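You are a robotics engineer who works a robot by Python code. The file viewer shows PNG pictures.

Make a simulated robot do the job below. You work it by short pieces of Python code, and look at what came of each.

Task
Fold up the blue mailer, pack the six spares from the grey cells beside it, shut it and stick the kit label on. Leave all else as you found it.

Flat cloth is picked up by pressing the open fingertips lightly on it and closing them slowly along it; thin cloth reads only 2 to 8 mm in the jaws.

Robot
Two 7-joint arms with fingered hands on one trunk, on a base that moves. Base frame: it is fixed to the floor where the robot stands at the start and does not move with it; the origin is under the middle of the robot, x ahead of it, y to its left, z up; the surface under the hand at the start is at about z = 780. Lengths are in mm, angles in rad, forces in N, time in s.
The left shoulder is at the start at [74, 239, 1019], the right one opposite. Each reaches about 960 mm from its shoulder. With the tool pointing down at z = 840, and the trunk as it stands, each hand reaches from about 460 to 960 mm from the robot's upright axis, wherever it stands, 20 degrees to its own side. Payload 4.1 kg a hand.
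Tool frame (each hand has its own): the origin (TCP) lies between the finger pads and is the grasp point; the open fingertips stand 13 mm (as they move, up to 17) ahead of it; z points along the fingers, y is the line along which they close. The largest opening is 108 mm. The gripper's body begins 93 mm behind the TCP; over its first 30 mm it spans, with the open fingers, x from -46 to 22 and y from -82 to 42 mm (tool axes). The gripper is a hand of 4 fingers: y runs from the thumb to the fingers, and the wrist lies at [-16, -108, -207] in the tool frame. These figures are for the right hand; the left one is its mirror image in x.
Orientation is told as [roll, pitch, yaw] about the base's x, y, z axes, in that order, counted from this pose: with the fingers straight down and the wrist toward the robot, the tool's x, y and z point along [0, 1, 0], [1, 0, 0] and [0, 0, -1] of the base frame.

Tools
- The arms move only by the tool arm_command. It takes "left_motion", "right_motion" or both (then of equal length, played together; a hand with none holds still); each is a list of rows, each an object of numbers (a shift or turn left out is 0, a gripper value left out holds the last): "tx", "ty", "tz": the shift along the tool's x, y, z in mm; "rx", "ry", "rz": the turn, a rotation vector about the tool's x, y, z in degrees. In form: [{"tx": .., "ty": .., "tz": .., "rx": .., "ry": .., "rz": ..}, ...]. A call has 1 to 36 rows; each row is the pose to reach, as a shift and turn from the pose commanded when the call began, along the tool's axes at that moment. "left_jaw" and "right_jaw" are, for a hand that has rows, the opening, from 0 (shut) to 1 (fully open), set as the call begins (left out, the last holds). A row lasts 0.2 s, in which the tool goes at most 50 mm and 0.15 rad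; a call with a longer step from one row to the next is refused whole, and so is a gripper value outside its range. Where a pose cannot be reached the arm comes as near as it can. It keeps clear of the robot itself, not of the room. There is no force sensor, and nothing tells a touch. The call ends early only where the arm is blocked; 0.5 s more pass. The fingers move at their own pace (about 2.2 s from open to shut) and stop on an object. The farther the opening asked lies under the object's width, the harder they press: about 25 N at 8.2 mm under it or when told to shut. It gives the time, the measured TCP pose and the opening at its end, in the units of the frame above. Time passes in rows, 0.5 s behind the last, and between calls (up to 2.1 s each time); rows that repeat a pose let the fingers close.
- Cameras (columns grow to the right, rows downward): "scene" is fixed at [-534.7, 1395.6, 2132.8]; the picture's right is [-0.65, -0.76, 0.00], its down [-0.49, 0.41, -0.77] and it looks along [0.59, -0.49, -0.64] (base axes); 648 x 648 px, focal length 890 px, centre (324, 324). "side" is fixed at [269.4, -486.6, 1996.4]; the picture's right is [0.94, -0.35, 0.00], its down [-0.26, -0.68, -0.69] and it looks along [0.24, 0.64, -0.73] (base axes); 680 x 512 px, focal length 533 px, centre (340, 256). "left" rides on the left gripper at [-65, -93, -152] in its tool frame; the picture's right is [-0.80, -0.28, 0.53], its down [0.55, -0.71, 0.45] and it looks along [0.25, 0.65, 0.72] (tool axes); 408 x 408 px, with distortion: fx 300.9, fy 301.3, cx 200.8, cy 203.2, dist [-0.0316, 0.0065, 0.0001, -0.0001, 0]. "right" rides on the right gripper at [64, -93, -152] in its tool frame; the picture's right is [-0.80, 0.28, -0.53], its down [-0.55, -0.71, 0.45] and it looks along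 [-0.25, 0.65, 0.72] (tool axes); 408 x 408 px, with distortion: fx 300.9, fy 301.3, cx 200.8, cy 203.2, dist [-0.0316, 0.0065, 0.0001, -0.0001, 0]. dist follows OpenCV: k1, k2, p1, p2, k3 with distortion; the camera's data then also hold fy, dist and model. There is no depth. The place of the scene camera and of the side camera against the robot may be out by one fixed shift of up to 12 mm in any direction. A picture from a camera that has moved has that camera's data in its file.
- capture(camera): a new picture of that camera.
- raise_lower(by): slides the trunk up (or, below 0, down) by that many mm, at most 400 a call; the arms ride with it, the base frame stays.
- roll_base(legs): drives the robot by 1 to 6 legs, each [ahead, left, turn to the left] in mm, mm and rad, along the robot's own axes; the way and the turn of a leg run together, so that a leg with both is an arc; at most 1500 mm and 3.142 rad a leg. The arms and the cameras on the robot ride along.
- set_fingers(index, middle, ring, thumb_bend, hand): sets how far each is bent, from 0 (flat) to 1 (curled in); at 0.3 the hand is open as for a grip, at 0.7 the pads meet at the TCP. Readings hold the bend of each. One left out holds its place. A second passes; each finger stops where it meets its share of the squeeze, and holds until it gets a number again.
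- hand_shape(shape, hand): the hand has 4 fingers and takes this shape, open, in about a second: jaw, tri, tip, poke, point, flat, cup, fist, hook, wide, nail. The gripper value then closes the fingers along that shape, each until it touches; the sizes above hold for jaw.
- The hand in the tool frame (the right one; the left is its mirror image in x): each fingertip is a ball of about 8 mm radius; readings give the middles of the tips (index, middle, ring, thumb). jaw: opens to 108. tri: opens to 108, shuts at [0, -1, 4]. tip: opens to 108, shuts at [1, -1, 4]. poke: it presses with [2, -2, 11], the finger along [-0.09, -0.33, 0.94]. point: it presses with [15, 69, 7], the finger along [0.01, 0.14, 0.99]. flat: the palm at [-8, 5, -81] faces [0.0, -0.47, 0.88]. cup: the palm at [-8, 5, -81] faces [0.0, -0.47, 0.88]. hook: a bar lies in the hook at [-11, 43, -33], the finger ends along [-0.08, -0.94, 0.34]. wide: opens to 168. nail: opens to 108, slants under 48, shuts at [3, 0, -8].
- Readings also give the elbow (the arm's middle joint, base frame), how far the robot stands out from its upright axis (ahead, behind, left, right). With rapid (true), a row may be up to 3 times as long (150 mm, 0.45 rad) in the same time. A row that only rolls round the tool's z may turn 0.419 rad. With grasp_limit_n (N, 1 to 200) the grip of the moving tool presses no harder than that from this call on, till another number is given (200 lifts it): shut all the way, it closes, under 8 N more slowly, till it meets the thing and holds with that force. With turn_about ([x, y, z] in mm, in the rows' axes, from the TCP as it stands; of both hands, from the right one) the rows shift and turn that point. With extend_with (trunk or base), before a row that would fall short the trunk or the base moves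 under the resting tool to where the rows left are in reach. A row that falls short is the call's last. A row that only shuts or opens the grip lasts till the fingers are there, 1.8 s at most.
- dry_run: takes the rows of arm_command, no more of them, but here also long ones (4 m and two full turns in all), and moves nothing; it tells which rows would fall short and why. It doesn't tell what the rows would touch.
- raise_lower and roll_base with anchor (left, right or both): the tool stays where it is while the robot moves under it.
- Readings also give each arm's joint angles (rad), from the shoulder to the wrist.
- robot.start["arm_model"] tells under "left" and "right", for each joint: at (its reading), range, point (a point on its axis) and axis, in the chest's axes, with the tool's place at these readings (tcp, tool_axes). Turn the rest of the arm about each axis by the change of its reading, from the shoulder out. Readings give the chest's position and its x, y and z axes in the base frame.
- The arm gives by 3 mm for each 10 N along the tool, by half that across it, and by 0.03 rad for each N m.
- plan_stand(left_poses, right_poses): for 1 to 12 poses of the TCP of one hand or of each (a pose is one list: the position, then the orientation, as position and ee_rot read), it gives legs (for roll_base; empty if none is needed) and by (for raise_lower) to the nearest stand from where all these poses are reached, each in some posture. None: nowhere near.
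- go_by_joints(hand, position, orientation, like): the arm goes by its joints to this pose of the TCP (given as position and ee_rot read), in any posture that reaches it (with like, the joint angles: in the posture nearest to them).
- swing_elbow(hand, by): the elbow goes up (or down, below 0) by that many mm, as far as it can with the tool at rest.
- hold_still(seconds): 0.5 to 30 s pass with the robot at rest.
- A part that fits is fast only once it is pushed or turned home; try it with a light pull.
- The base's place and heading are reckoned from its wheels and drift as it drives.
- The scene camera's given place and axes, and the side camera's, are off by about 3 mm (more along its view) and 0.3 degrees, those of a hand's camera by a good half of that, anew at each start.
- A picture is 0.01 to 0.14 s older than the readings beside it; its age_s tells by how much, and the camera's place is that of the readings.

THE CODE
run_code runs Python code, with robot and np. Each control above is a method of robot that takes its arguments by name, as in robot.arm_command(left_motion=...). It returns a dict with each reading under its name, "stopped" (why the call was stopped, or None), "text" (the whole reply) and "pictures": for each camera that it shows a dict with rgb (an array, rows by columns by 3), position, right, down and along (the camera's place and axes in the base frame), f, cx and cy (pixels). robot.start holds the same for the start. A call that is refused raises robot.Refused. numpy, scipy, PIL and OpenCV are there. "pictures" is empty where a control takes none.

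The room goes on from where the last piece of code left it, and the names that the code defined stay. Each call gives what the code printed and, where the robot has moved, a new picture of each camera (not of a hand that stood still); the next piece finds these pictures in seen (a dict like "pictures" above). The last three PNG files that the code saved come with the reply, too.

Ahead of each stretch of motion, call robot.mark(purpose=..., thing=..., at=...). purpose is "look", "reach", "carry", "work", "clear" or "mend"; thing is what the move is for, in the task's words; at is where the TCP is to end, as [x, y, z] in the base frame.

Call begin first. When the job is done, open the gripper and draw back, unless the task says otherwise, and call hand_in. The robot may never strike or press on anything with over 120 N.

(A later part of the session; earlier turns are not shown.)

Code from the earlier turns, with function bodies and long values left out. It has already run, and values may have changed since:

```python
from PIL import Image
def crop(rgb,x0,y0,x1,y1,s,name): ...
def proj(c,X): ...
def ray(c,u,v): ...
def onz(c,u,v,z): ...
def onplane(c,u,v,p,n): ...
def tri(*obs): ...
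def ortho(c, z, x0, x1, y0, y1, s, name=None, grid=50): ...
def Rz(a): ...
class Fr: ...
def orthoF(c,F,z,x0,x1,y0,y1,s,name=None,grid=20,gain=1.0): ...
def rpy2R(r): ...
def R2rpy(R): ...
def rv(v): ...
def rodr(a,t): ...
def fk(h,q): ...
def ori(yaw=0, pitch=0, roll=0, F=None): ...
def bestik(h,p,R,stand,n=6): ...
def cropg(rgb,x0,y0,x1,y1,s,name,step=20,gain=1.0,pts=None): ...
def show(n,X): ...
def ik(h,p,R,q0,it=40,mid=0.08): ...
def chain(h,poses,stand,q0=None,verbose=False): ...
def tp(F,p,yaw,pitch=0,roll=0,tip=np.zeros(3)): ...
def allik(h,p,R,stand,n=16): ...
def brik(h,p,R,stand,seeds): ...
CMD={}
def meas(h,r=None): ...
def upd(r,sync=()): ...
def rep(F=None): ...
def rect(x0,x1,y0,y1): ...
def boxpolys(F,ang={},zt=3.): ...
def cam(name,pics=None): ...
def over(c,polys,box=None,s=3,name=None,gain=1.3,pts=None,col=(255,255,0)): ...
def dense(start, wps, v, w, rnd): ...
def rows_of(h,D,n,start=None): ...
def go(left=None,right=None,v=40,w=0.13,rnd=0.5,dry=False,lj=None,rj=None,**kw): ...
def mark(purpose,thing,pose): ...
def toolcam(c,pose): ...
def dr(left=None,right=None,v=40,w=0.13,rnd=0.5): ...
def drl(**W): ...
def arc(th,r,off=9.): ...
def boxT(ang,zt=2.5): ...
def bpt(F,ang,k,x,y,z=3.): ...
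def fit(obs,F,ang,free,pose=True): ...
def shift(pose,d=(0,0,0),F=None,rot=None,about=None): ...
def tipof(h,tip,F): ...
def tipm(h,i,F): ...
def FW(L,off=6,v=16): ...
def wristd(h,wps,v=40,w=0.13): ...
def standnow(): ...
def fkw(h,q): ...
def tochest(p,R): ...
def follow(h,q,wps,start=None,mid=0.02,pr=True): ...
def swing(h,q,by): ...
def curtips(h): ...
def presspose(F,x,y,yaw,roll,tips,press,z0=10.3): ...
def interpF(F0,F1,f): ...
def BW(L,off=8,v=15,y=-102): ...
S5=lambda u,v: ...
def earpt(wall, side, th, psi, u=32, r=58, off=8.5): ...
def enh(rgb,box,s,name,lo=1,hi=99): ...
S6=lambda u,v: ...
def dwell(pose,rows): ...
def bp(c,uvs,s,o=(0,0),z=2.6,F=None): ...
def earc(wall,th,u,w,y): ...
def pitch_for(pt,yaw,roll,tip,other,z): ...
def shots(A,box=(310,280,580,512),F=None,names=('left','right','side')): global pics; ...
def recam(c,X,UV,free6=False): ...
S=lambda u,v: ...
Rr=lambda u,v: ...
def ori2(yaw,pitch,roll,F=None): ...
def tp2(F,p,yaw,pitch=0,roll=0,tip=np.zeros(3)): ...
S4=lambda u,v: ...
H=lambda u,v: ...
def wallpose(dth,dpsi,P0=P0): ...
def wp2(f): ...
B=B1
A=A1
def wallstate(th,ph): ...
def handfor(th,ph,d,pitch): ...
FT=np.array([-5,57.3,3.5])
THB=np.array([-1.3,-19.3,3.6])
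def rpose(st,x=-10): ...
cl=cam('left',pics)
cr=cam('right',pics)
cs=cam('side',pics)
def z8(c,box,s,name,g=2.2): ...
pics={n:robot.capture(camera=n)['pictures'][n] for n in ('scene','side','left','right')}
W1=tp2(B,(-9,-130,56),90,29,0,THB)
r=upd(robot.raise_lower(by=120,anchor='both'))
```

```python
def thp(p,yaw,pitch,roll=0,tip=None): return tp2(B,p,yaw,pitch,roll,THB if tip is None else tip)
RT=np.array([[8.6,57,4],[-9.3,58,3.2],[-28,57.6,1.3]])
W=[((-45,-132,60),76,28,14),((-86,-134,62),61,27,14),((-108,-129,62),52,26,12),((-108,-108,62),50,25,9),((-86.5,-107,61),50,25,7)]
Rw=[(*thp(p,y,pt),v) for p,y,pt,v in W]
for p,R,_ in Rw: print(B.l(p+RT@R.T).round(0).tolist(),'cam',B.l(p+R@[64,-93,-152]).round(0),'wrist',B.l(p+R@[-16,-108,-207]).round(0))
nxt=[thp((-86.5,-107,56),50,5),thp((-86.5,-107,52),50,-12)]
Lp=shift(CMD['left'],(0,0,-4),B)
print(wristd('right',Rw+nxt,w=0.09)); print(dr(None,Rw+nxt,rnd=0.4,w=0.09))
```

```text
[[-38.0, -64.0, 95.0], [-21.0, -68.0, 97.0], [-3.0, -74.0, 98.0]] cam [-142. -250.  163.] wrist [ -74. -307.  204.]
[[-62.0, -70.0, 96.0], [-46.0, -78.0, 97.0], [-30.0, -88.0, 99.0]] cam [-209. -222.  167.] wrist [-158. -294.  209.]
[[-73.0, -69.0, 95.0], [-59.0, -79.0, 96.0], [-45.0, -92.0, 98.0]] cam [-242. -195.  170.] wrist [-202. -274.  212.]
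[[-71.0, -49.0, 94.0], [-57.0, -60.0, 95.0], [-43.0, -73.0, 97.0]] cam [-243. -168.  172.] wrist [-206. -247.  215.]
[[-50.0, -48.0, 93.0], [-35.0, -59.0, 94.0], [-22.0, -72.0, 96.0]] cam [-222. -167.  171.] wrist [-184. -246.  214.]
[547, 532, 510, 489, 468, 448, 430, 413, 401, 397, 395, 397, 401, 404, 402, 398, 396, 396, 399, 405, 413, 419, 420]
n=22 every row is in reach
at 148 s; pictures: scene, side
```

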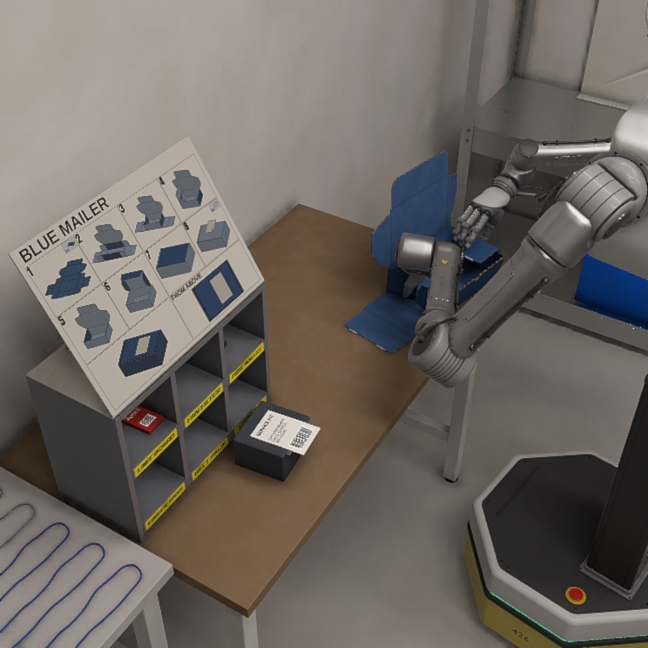

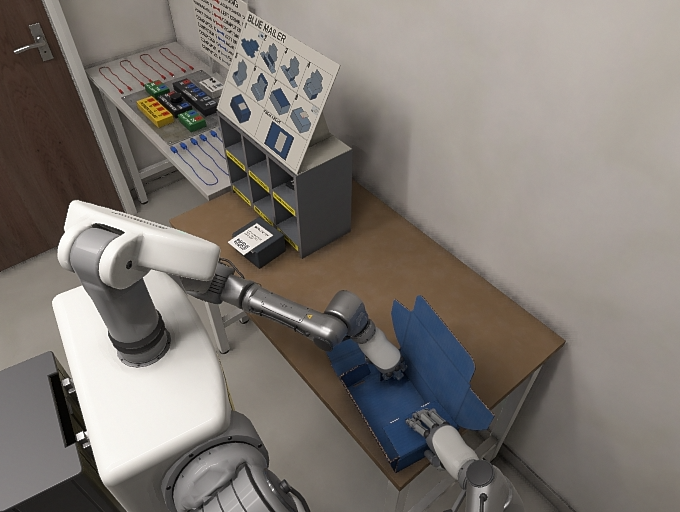

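```python
mark('mend','front wall of the blue mailer',Rw[3])
r=go([(*Lp,2.),dwell(Lp,10)],Rw[:4],rnd=0.4,w=0.09); rep(B)
shots(A,box=(330,260,600,512),names=('right','left','side'))
```

```text
t 151.3 stopped None base [115.5, -34.8, 0.173] chest z 1311.5
left tcp [29.3 98.7 20.5] err [-0.9  0.3  6.6] [-0.1 -0.7 -0.1] gap 0.1 bend [0.7, 0.71, 0.71, 0.68] 
   tips [[22.5, 94.1, 14.0], [40.0, 99.5, 20.4], [54.1, 103.7, 29.7], [25.8, 109.5, 17.6]] 
   q [0.365, 0.583, -0.92, 1.892, 0.562, -0.895, -0.363]
right tcp [-99.  -95.3  73.9] err [-0.2 -0.4  0.5] [ 0.1 -0.   0.1] gap 64.7 bend [0.33, 0.36, 0.33, 0.4] 
   tips [[-71.0, -48.3, 95.0], [-60.3, -62.9, 92.5], [-43.8, -70.8, 98.2], [-109.8, -110.0, 63.8]] 
   q [-0.284, 0.497, -0.567, 2.285, 0.473, -0.691, -0.239]
at 151 s; pictures: scene, right, side, a.png, b.png, c.png
```

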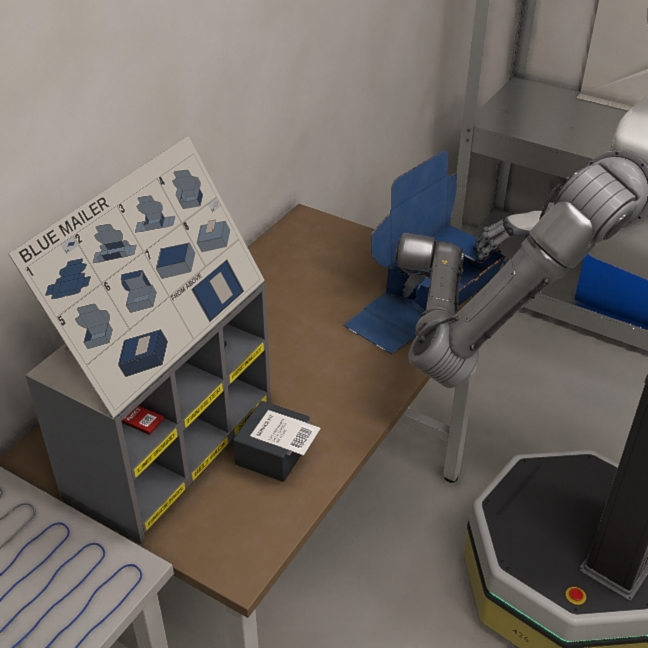

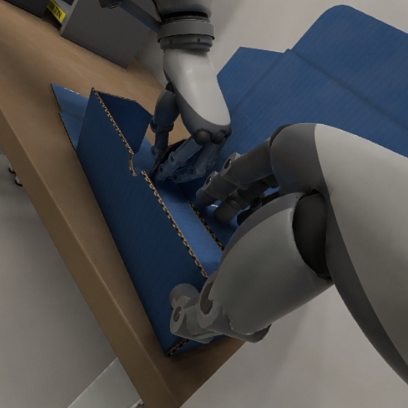

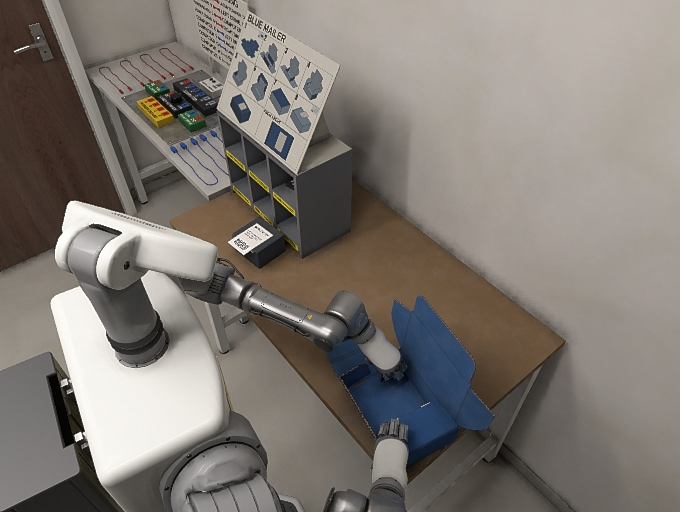

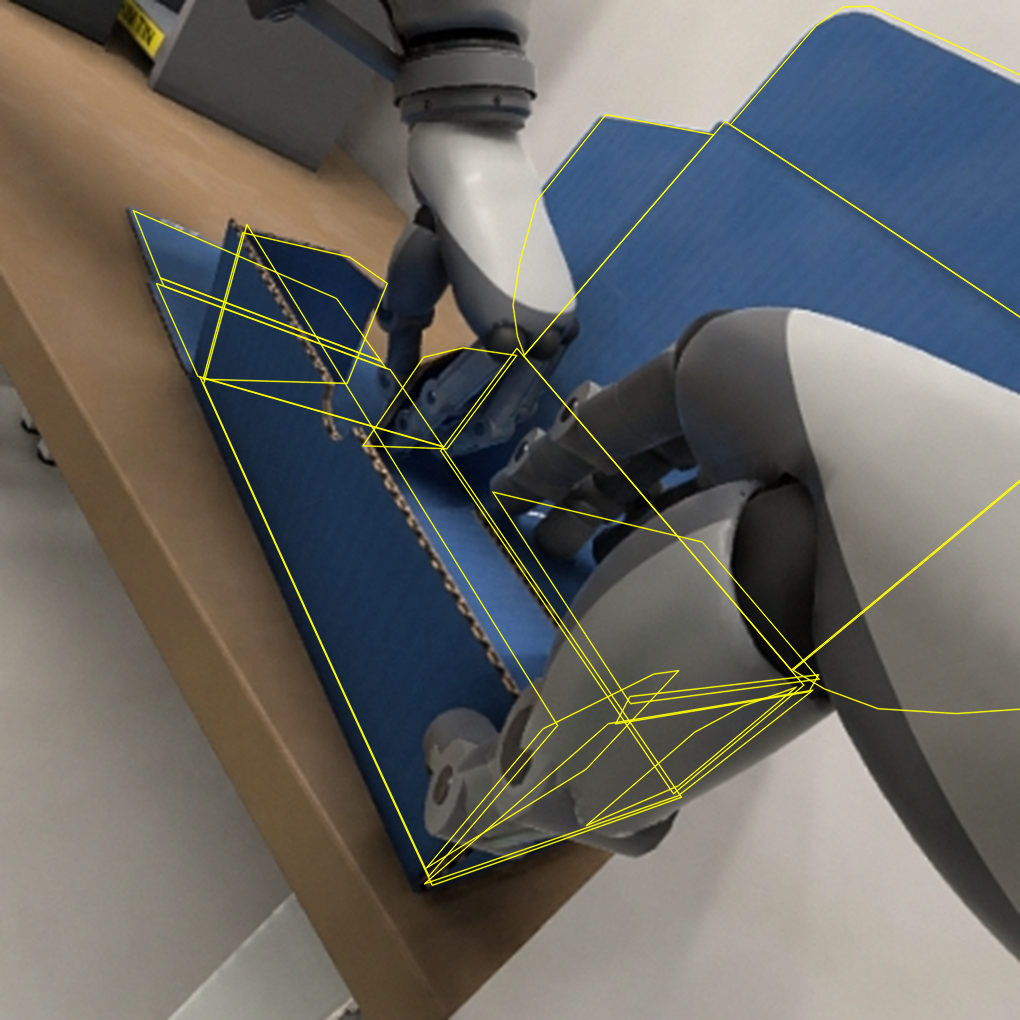

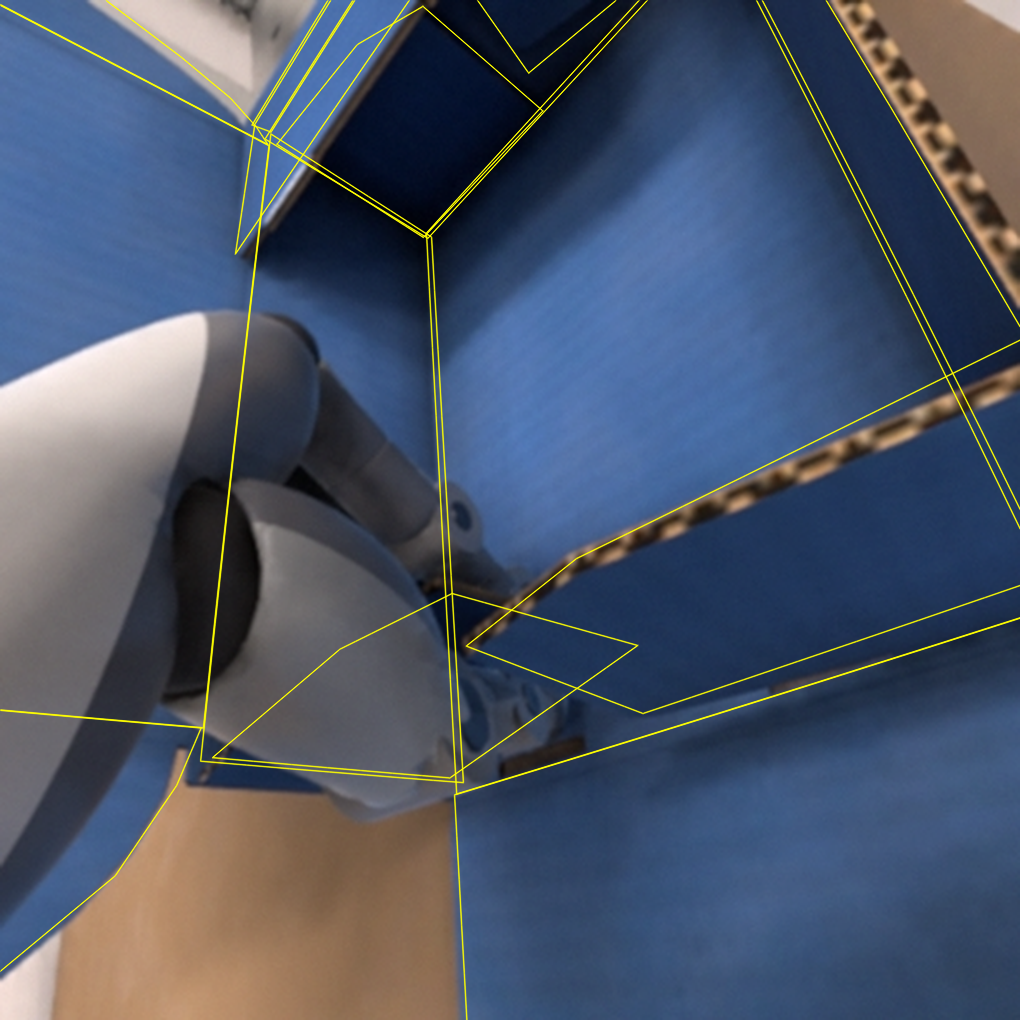

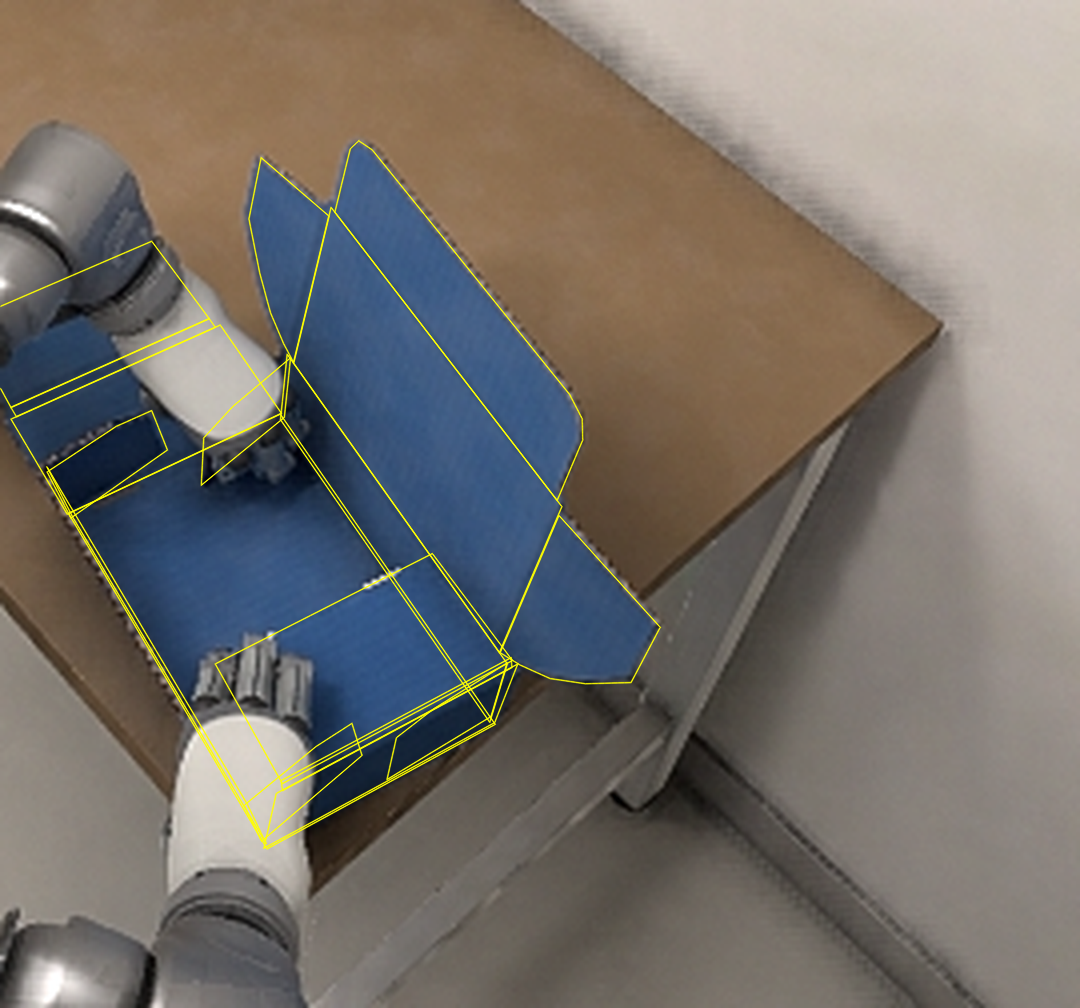

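```python
W=[((-86,-107,61),50,25,0,7),((-85.5,-107,58),48,10,0,7),((-85.5,-107,52),43,-4,-2,7),((-85.5,-107,48),37,-11,-4,7)]
Rw=[(*thp(p,y,pt,ro),v) for p,y,pt,ro,v in W]
for p,R,_ in Rw: print(B.l(p+RT@R.T).round(0).tolist(),'wrist',B.l(p+R@[-16,-108,-207]).round(0))
print(wristd('right',Rw,w=0.08)); t=dr(None,Rw,rnd=0.3,w=0.08); print(t)
if 'every row is in reach' in t:
    mark('work','right side wall of the blue mailer',Rw[1])
    r=go(None,Rw[:2],rnd=0.3,w=0.08); rep(B)
    A.update(front=90,efR=92,spR=45,inR=72)
    shots(A,box=(330,260,600,512),names=('right','left','side'))
```

```text
[[-49.0, -48.0, 93.0], [-35.0, -59.0, 94.0], [-21.0, -72.0, 96.0]] wrist [-184. -246.  214.]
[[-43.0, -44.0, 71.0], [-29.0, -56.0, 72.0], [-15.0, -69.0, 74.0]] wrist [-157. -209.  250.]
[[-36.0, -48.0, 46.0], [-24.0, -60.0, 47.0], [-11.0, -74.0, 50.0]] wrist [-135. -163.  269.]
[[-31.0, -55.0, 32.0], [-19.0, -68.0, 34.0], [-8.0, -83.0, 37.0]] wrist [-124. -134.  272.]
[396, 398, 402, 405, 405, 400, 397, 395, 395, 396, 400, 404, 409, 413, 413]
n=14 every row is in reach
t 153.4 stopped None base [115.6, -34.8, 0.173] chest z 1311.5
left tcp [29.4 98.8 20.6] err [-0.8  0.5  6.7] [-0.1 -0.7 -0.1] gap 0.1 bend [0.7, 0.71, 0.71, 0.68] 
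   tips [[22.6, 94.3, 14.1], [40.1, 99.7, 20.5], [55.3, 105.2, 29.8], [26.0, 109.7, 17.7]] 
   q [0.365, 0.583, -0.92, 1.892, 0.562, -0.895, -0.363]
right tcp [-75. -94.  67.] err [-0.9 -1.5  2.1] [ 0.1 -0.3  0.2] gap 65.2 bend [0.33, 0.36, 0.33, 0.4] 
   tips [[-43.1, -45.2, 73.6], [-33.3, -60.5, 72.3], [-16.3, -69.3, 76.5], [-88.5, -110.2, 62.8]] 
   q [-0.124, 0.417, -0.595, 2.26, 0.339, -1.08, -0.068]
at 153 s; pictures: scene, right, side, a.png, b.png, c.png
```

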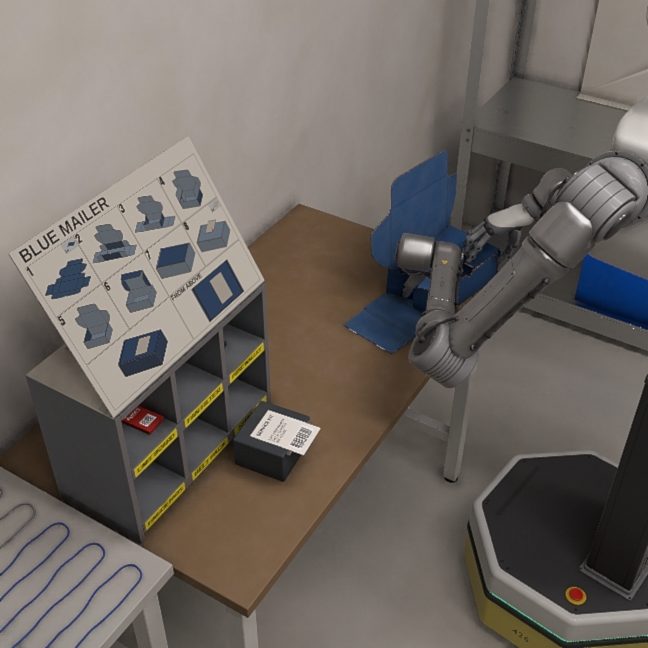

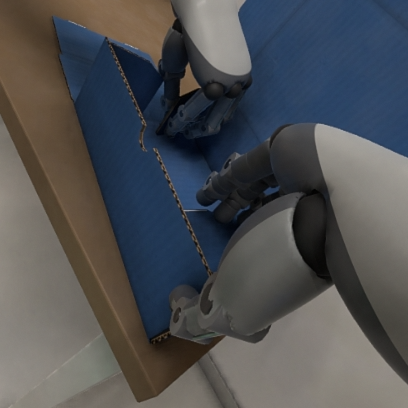

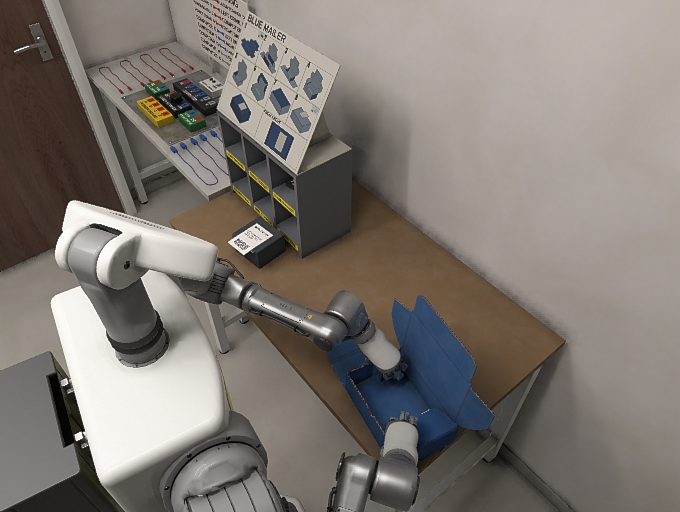

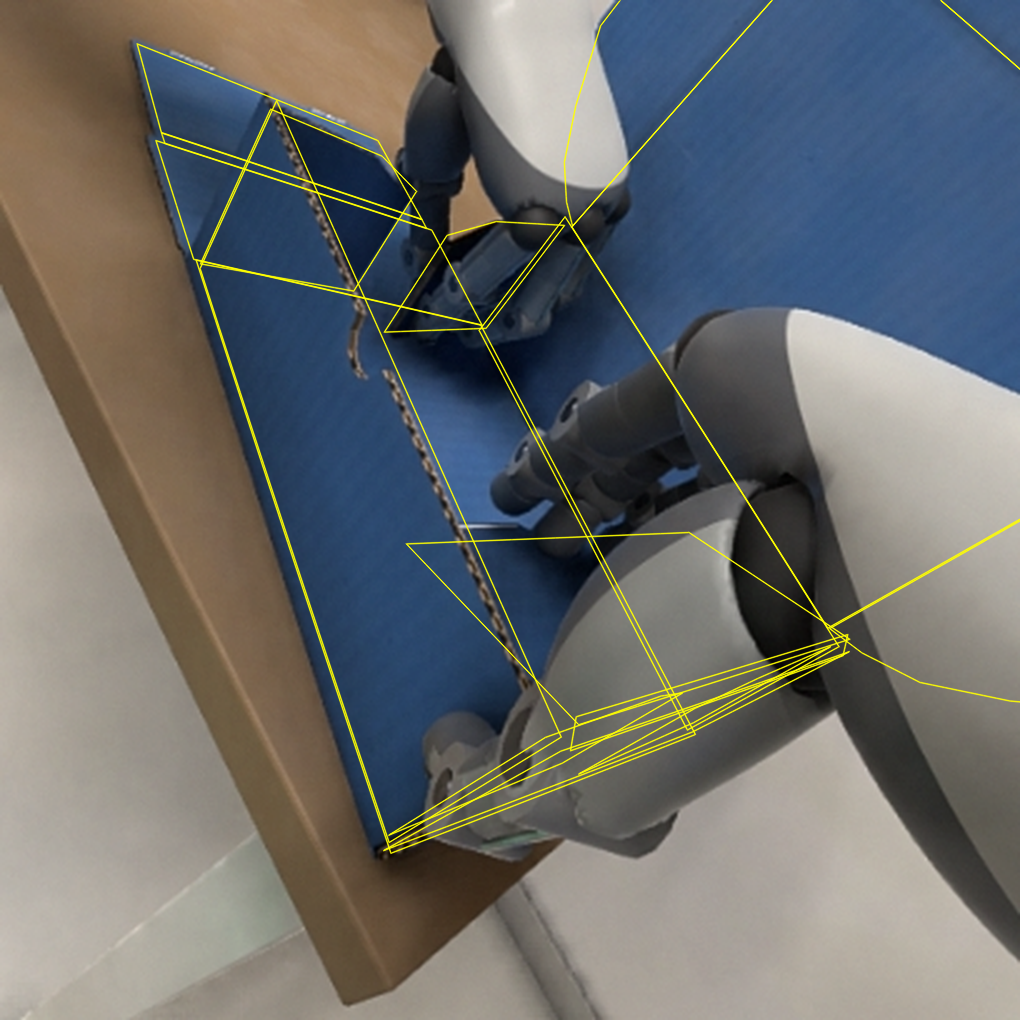

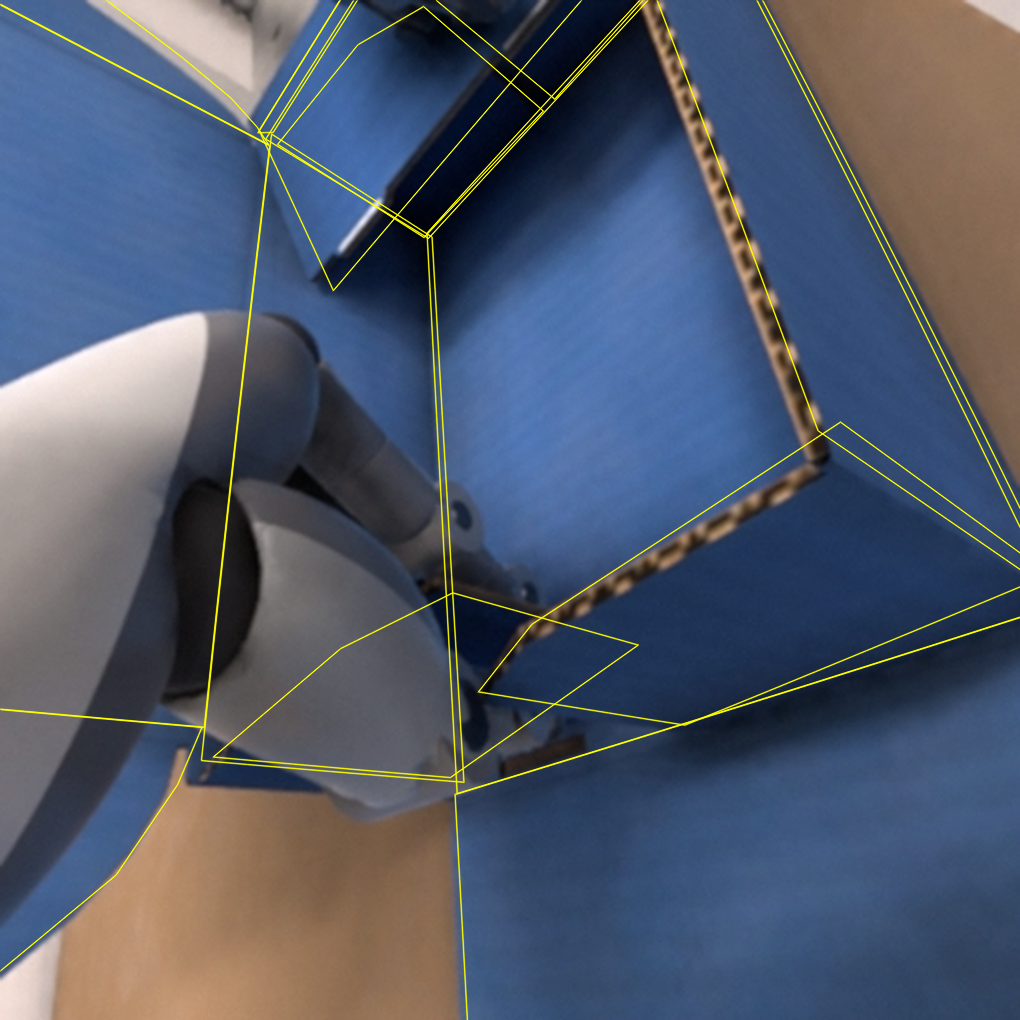

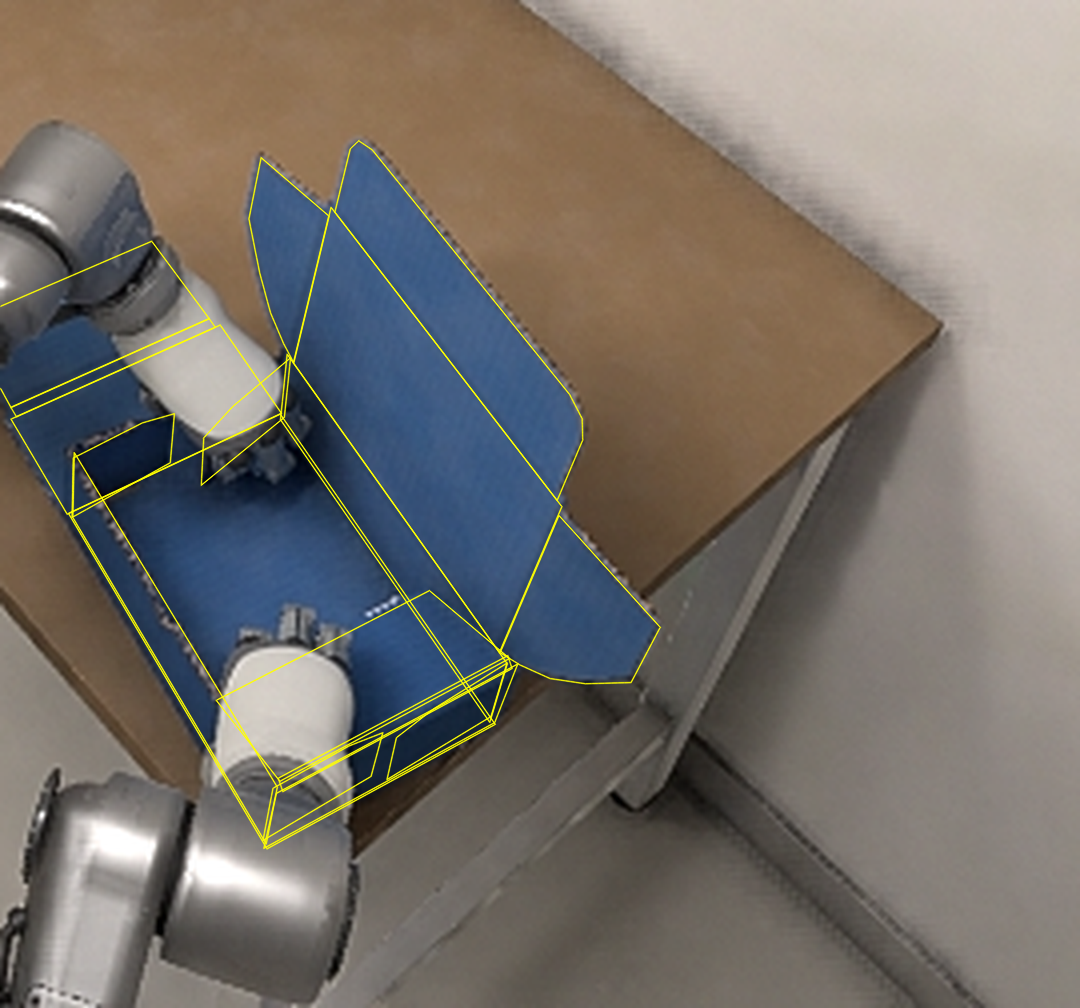

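```python
W=[((-85.5,-106,52),42,-4,-2,7),((-85.5,-105,47),35,-11,-5,7),((-85.5,-105,44),28,-13,-8,7)]
Rw=[(*thp(p,y,pt,ro),v) for p,y,pt,ro,v in W]
for p,R,_ in Rw: print(B.l(p+RT@R.T).round(0).tolist(),'ring shaft',B.l(p+R@[-31,55,-52]).round(0),'wrist',B.l(p+R@[-16,-108,-207]).round(0))
t=dr(None,Rw,rnd=0.3,w=0.07); print(t)
if 'every row is in reach' in t:
    mark('work','right side wall of the blue mailer',Rw[-1])
    r=go(None,Rw,rnd=0.3,w=0.07); rep(B)
    A.update(spR=75,inR=90)
    shots(A,box=(330,260,600,512),names=('right','left','side'))
```

```text
[[-35.0, -48.0, 46.0], [-23.0, -60.0, 47.0], [-10.0, -74.0, 50.0]] ring shaft [ -9. -75. 103.] wrist [-136. -161.  269.]
[[-29.0, -55.0, 31.0], [-18.0, -69.0, 33.0], [-7.0, -84.0, 37.0]] ring shaft [ -2. -78.  90.] wrist [-127. -128.  271.]
[[-23.0, -64.0, 25.0], [-14.0, -79.0, 28.0], [-5.0, -95.0, 33.0]] ring shaft [  1. -87.  85.] wrist [-128. -109.  269.]
n=11 every row is in reach
t 156.1 stopped None base [115.6, -34.8, 0.173] chest z 1314.8
left tcp [28.6 99.4 20.5] err [-1.6  1.1  6.6] [-0.1 -0.7 -0.1] gap 0.1 bend [0.7, 0.71, 0.71, 0.67] 
   tips [[21.4, 92.9, 13.0], [39.3, 100.3, 20.4], [54.4, 104.0, 29.2], [26.1, 108.9, 17.2]] 
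   q [0.363, 0.581, -0.922, 1.89, 0.56, -0.892, -0.365]
right tcp [-70.  -94.   44.1] err [-1.3  0.8  1.1] [-0.2  0.   0.3] gap 65.4 bend [0.33, 0.37, 0.33, 0.43] 
   tips [[-24.1, -62.2, 26.2], [-21.1, -81.0, 29.3], [-5.3, -93.2, 34.6], [-88.4, -104.1, 48.7]] 
   q [0.051, 0.23, -0.744, 2.086, -0.065, -1.613, 0.318]
at 156 s; pictures: scene, right, side, a.png, b.png, c.png
```

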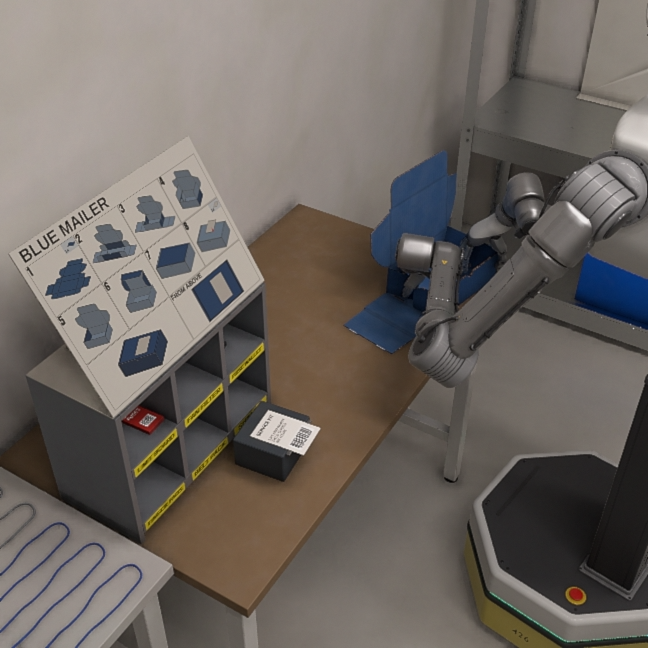

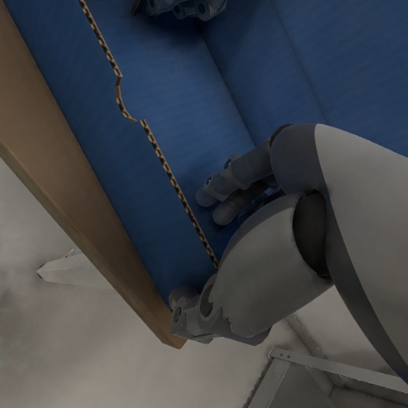

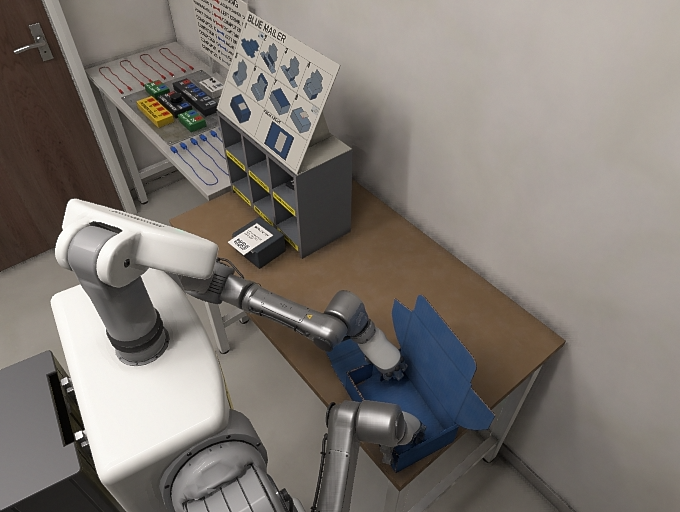

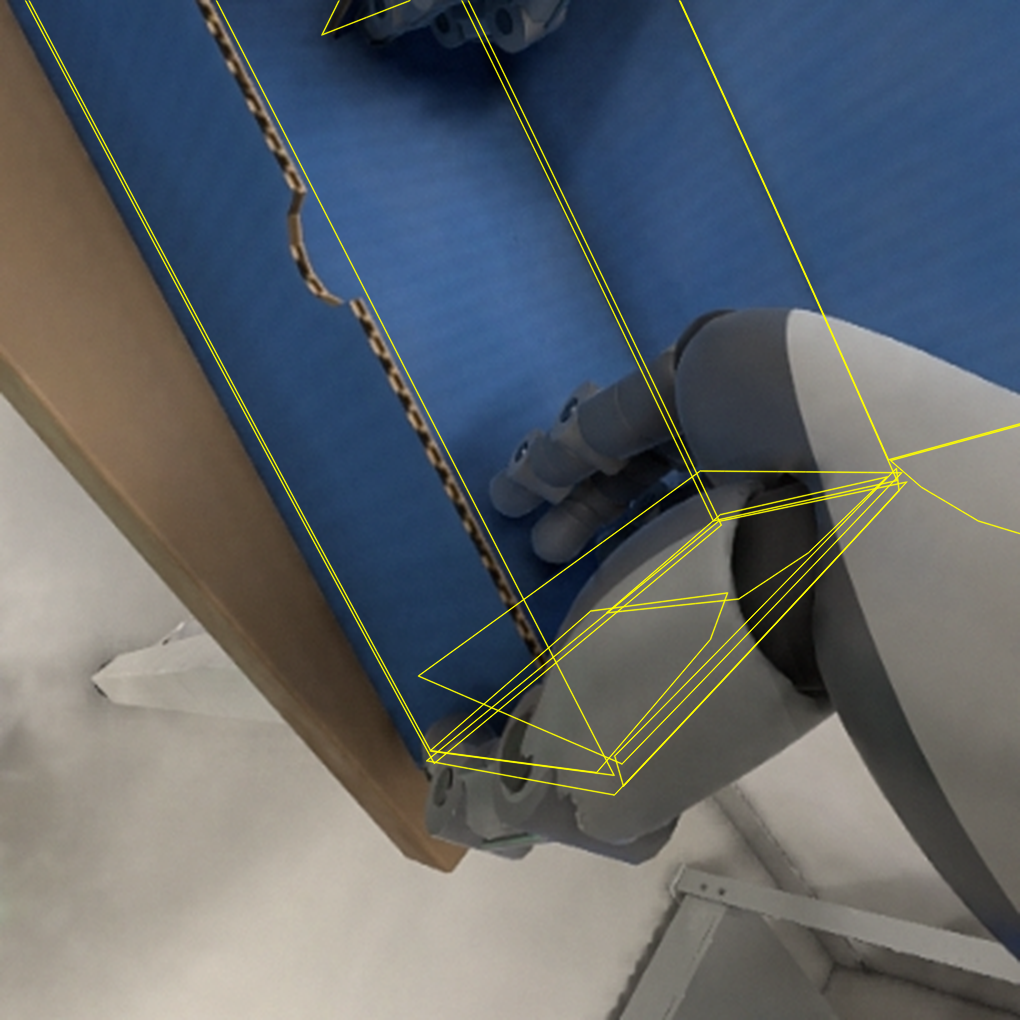

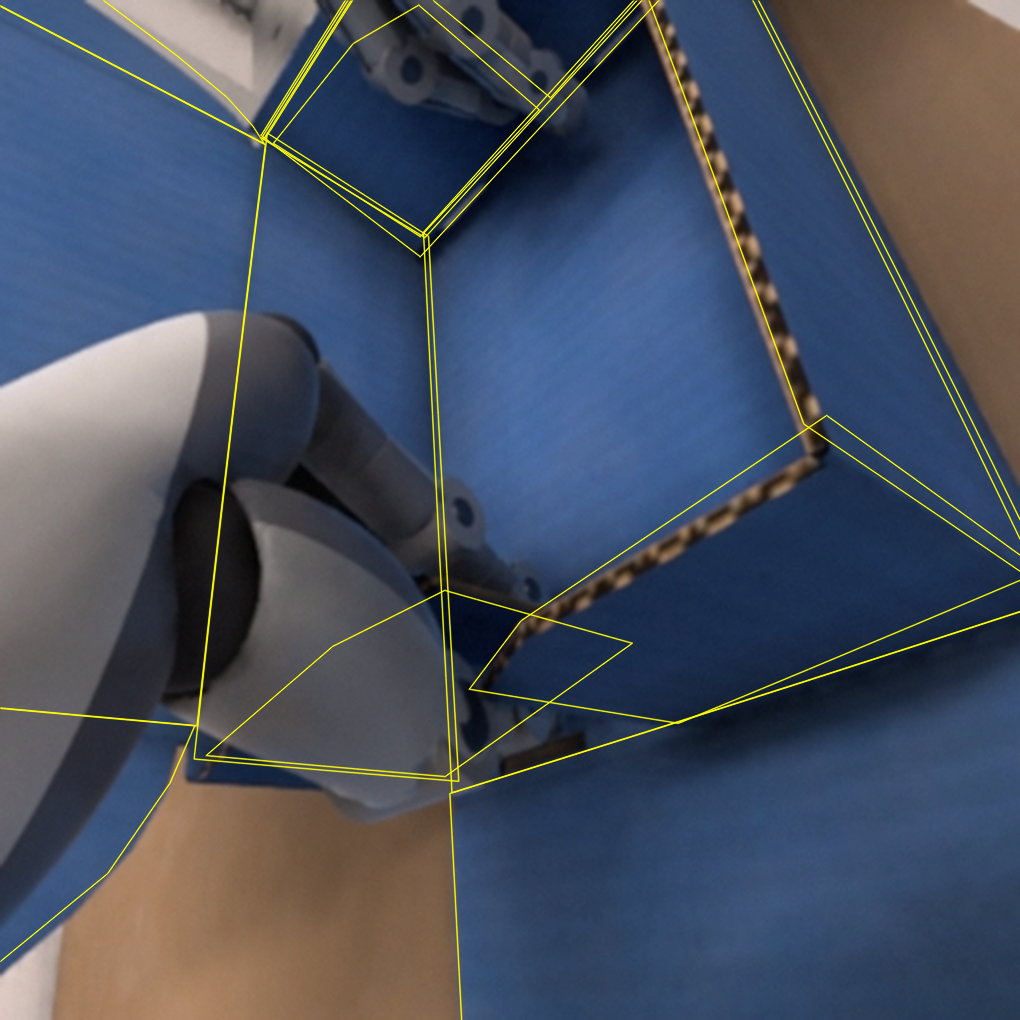

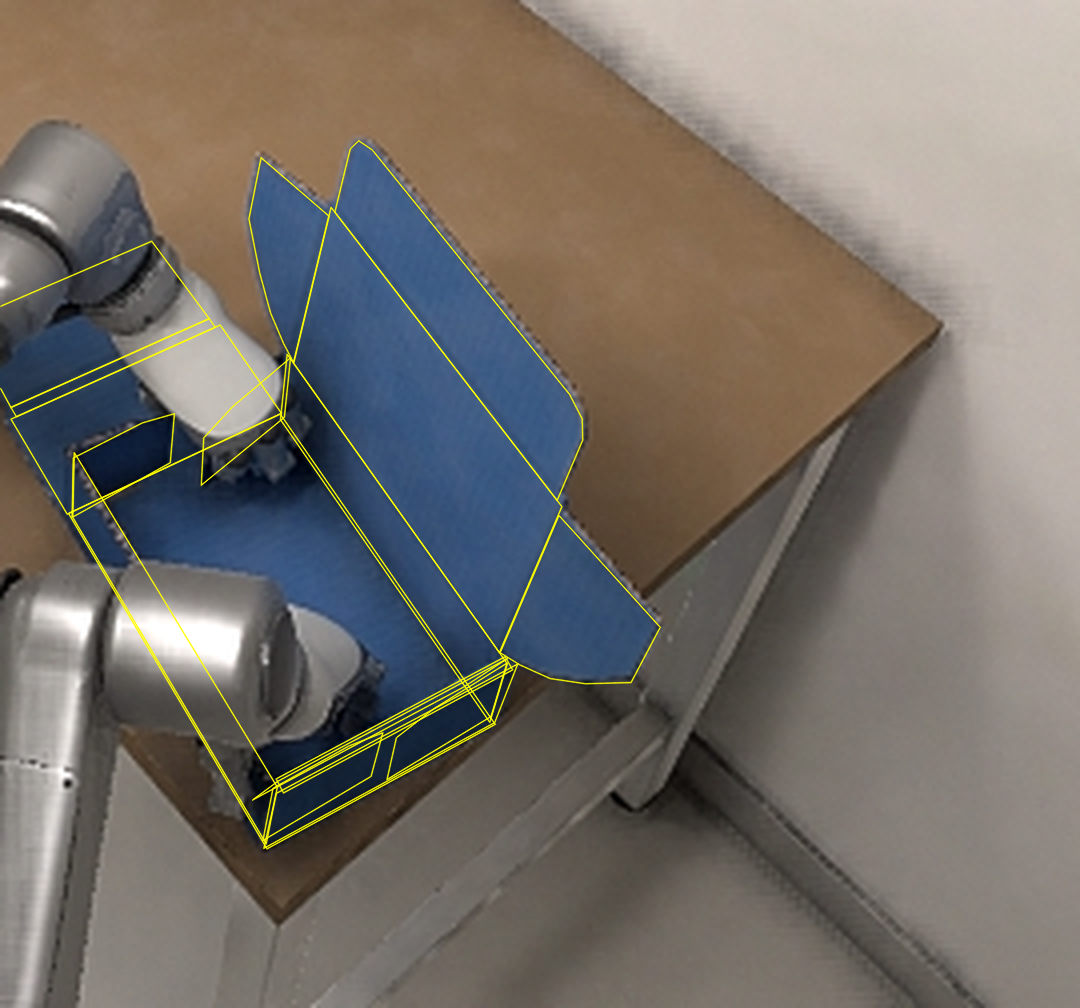

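```python
z8(pics['left'],(130,0,280,130),7,'d.png',2.5)
W=[((-85.5,-105,41),22,-14,-9,5),((-85.5,-106,37),17,-15,-9,4)]
Rw=[(*thp(p,y,pt,ro),v) for p,y,pt,ro,v in W]
for p,R,_ in Rw: print(B.l(p+RT@R.T).round(0).tolist(),'ring shaft',B.l(p+R@[-31,55,-52]).round(0),'wrist',B.l(p+R@[-16,-108,-207]).round(0))
t=dr(None,Rw,rnd=0.3,w=0.05); print(t)
if 'every row is in reach' in t:
    mark('work','tabs of the right side wall',Rw[-1])
    r=go(None,Rw,rnd=0.3,w=0.05); rep(B); print(r['text'][-700:])
    pics={n:robot.capture(camera=n)['pictures'][n] for n in ('scene','side','left','right')}
    z8(pics['left'],(130,0,280,130),7,'a.png',2.5); z8(pics['side'],(370,390,480,490),10,'c.png',1.8)
```

```text
[[-20.0, -71.0, 21.0], [-12.0, -87.0, 24.0], [-5.0, -104.0, 29.0]] ring shaft [  3. -95.  81.] wrist [-126.  -99.  266.]
[[-17.0, -78.0, 16.0], [-11.0, -95.0, 19.0], [-5.0, -112.0, 24.0]] ring shaft [   4. -104.   76.] wrist [-121.  -95.  263.]
n=6 every row is in reach
t 157.9 stopped None base [115.6, -34.8, 0.173] chest z 1314.9
left tcp [29.4 98.4 19.7] err [-0.7  0.   5.8] [-0.2 -0.8 -0.3] gap 0.1 bend [0.7, 0.71, 0.71, 0.67] 
   tips [[22.4, 93.9, 12.8], [41.2, 97.0, 19.0], [54.5, 101.3, 28.2], [26.2, 108.1, 17.5]] 
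   q [0.363, 0.581, -0.923, 1.888, 0.562, -0.89, -0.368]
right tcp [-66.2 -97.1  37.8] err [0.9 2.2 2.5] [ 0.  -0.4  1. ] gap 65.2 bend [0.33, 0.37, 0.32, 0.42] 
   tips [[-15.6, -74.7, 18.4], [-14.9, -92.3, 20.4], [-2.5, -107.2, 27.4], [-86.1, -103.5, 42.9]] 
   q [0.075, 0.218, -0.763, 2.033, -0.124, -1.67, 0.496]
416.1, 1013.5]
right_position: [565.8, -71.3, 817.8]
right_ee_rot: [-0.164, 0.252, 0.391]
right_finger_gap: 65.2
right_shape: fingers
right_bend: [0.33, 0.37, 0.32, 0.42]
right_fingertips: [[8.7, 57.9, 3.8], [-8.4, 53.5, 5.6], [-27.2, 59.4, -0.1], [-0.8, -21.5, 0.4]]
right_joint angles: [0.075, 0.218, -0.763, 2.033, -0.124, -1.67, 0.496]
right_elbow: [289.6, -309.3, 938.4]
right joints allow a turn about the tool's z of: [1.047, -4.538]
trunk travel left (down, up): [-821.0, 119.0]
robot x, y, heading: [115.6, -34.8, 0.173]
stands out: [579.0, 289.0, 498.0, 374.0]
chest position: [119.5, -35.2, 1314.9]
chest axes: [[0.9855, 0.1699, -0.0011], [-0.1699, 0.9855, -0.0011], [0.0009, 0.0013, 1.0]]
at 158 s; pictures: scene, right, side, d.png, a.png, c.png
```

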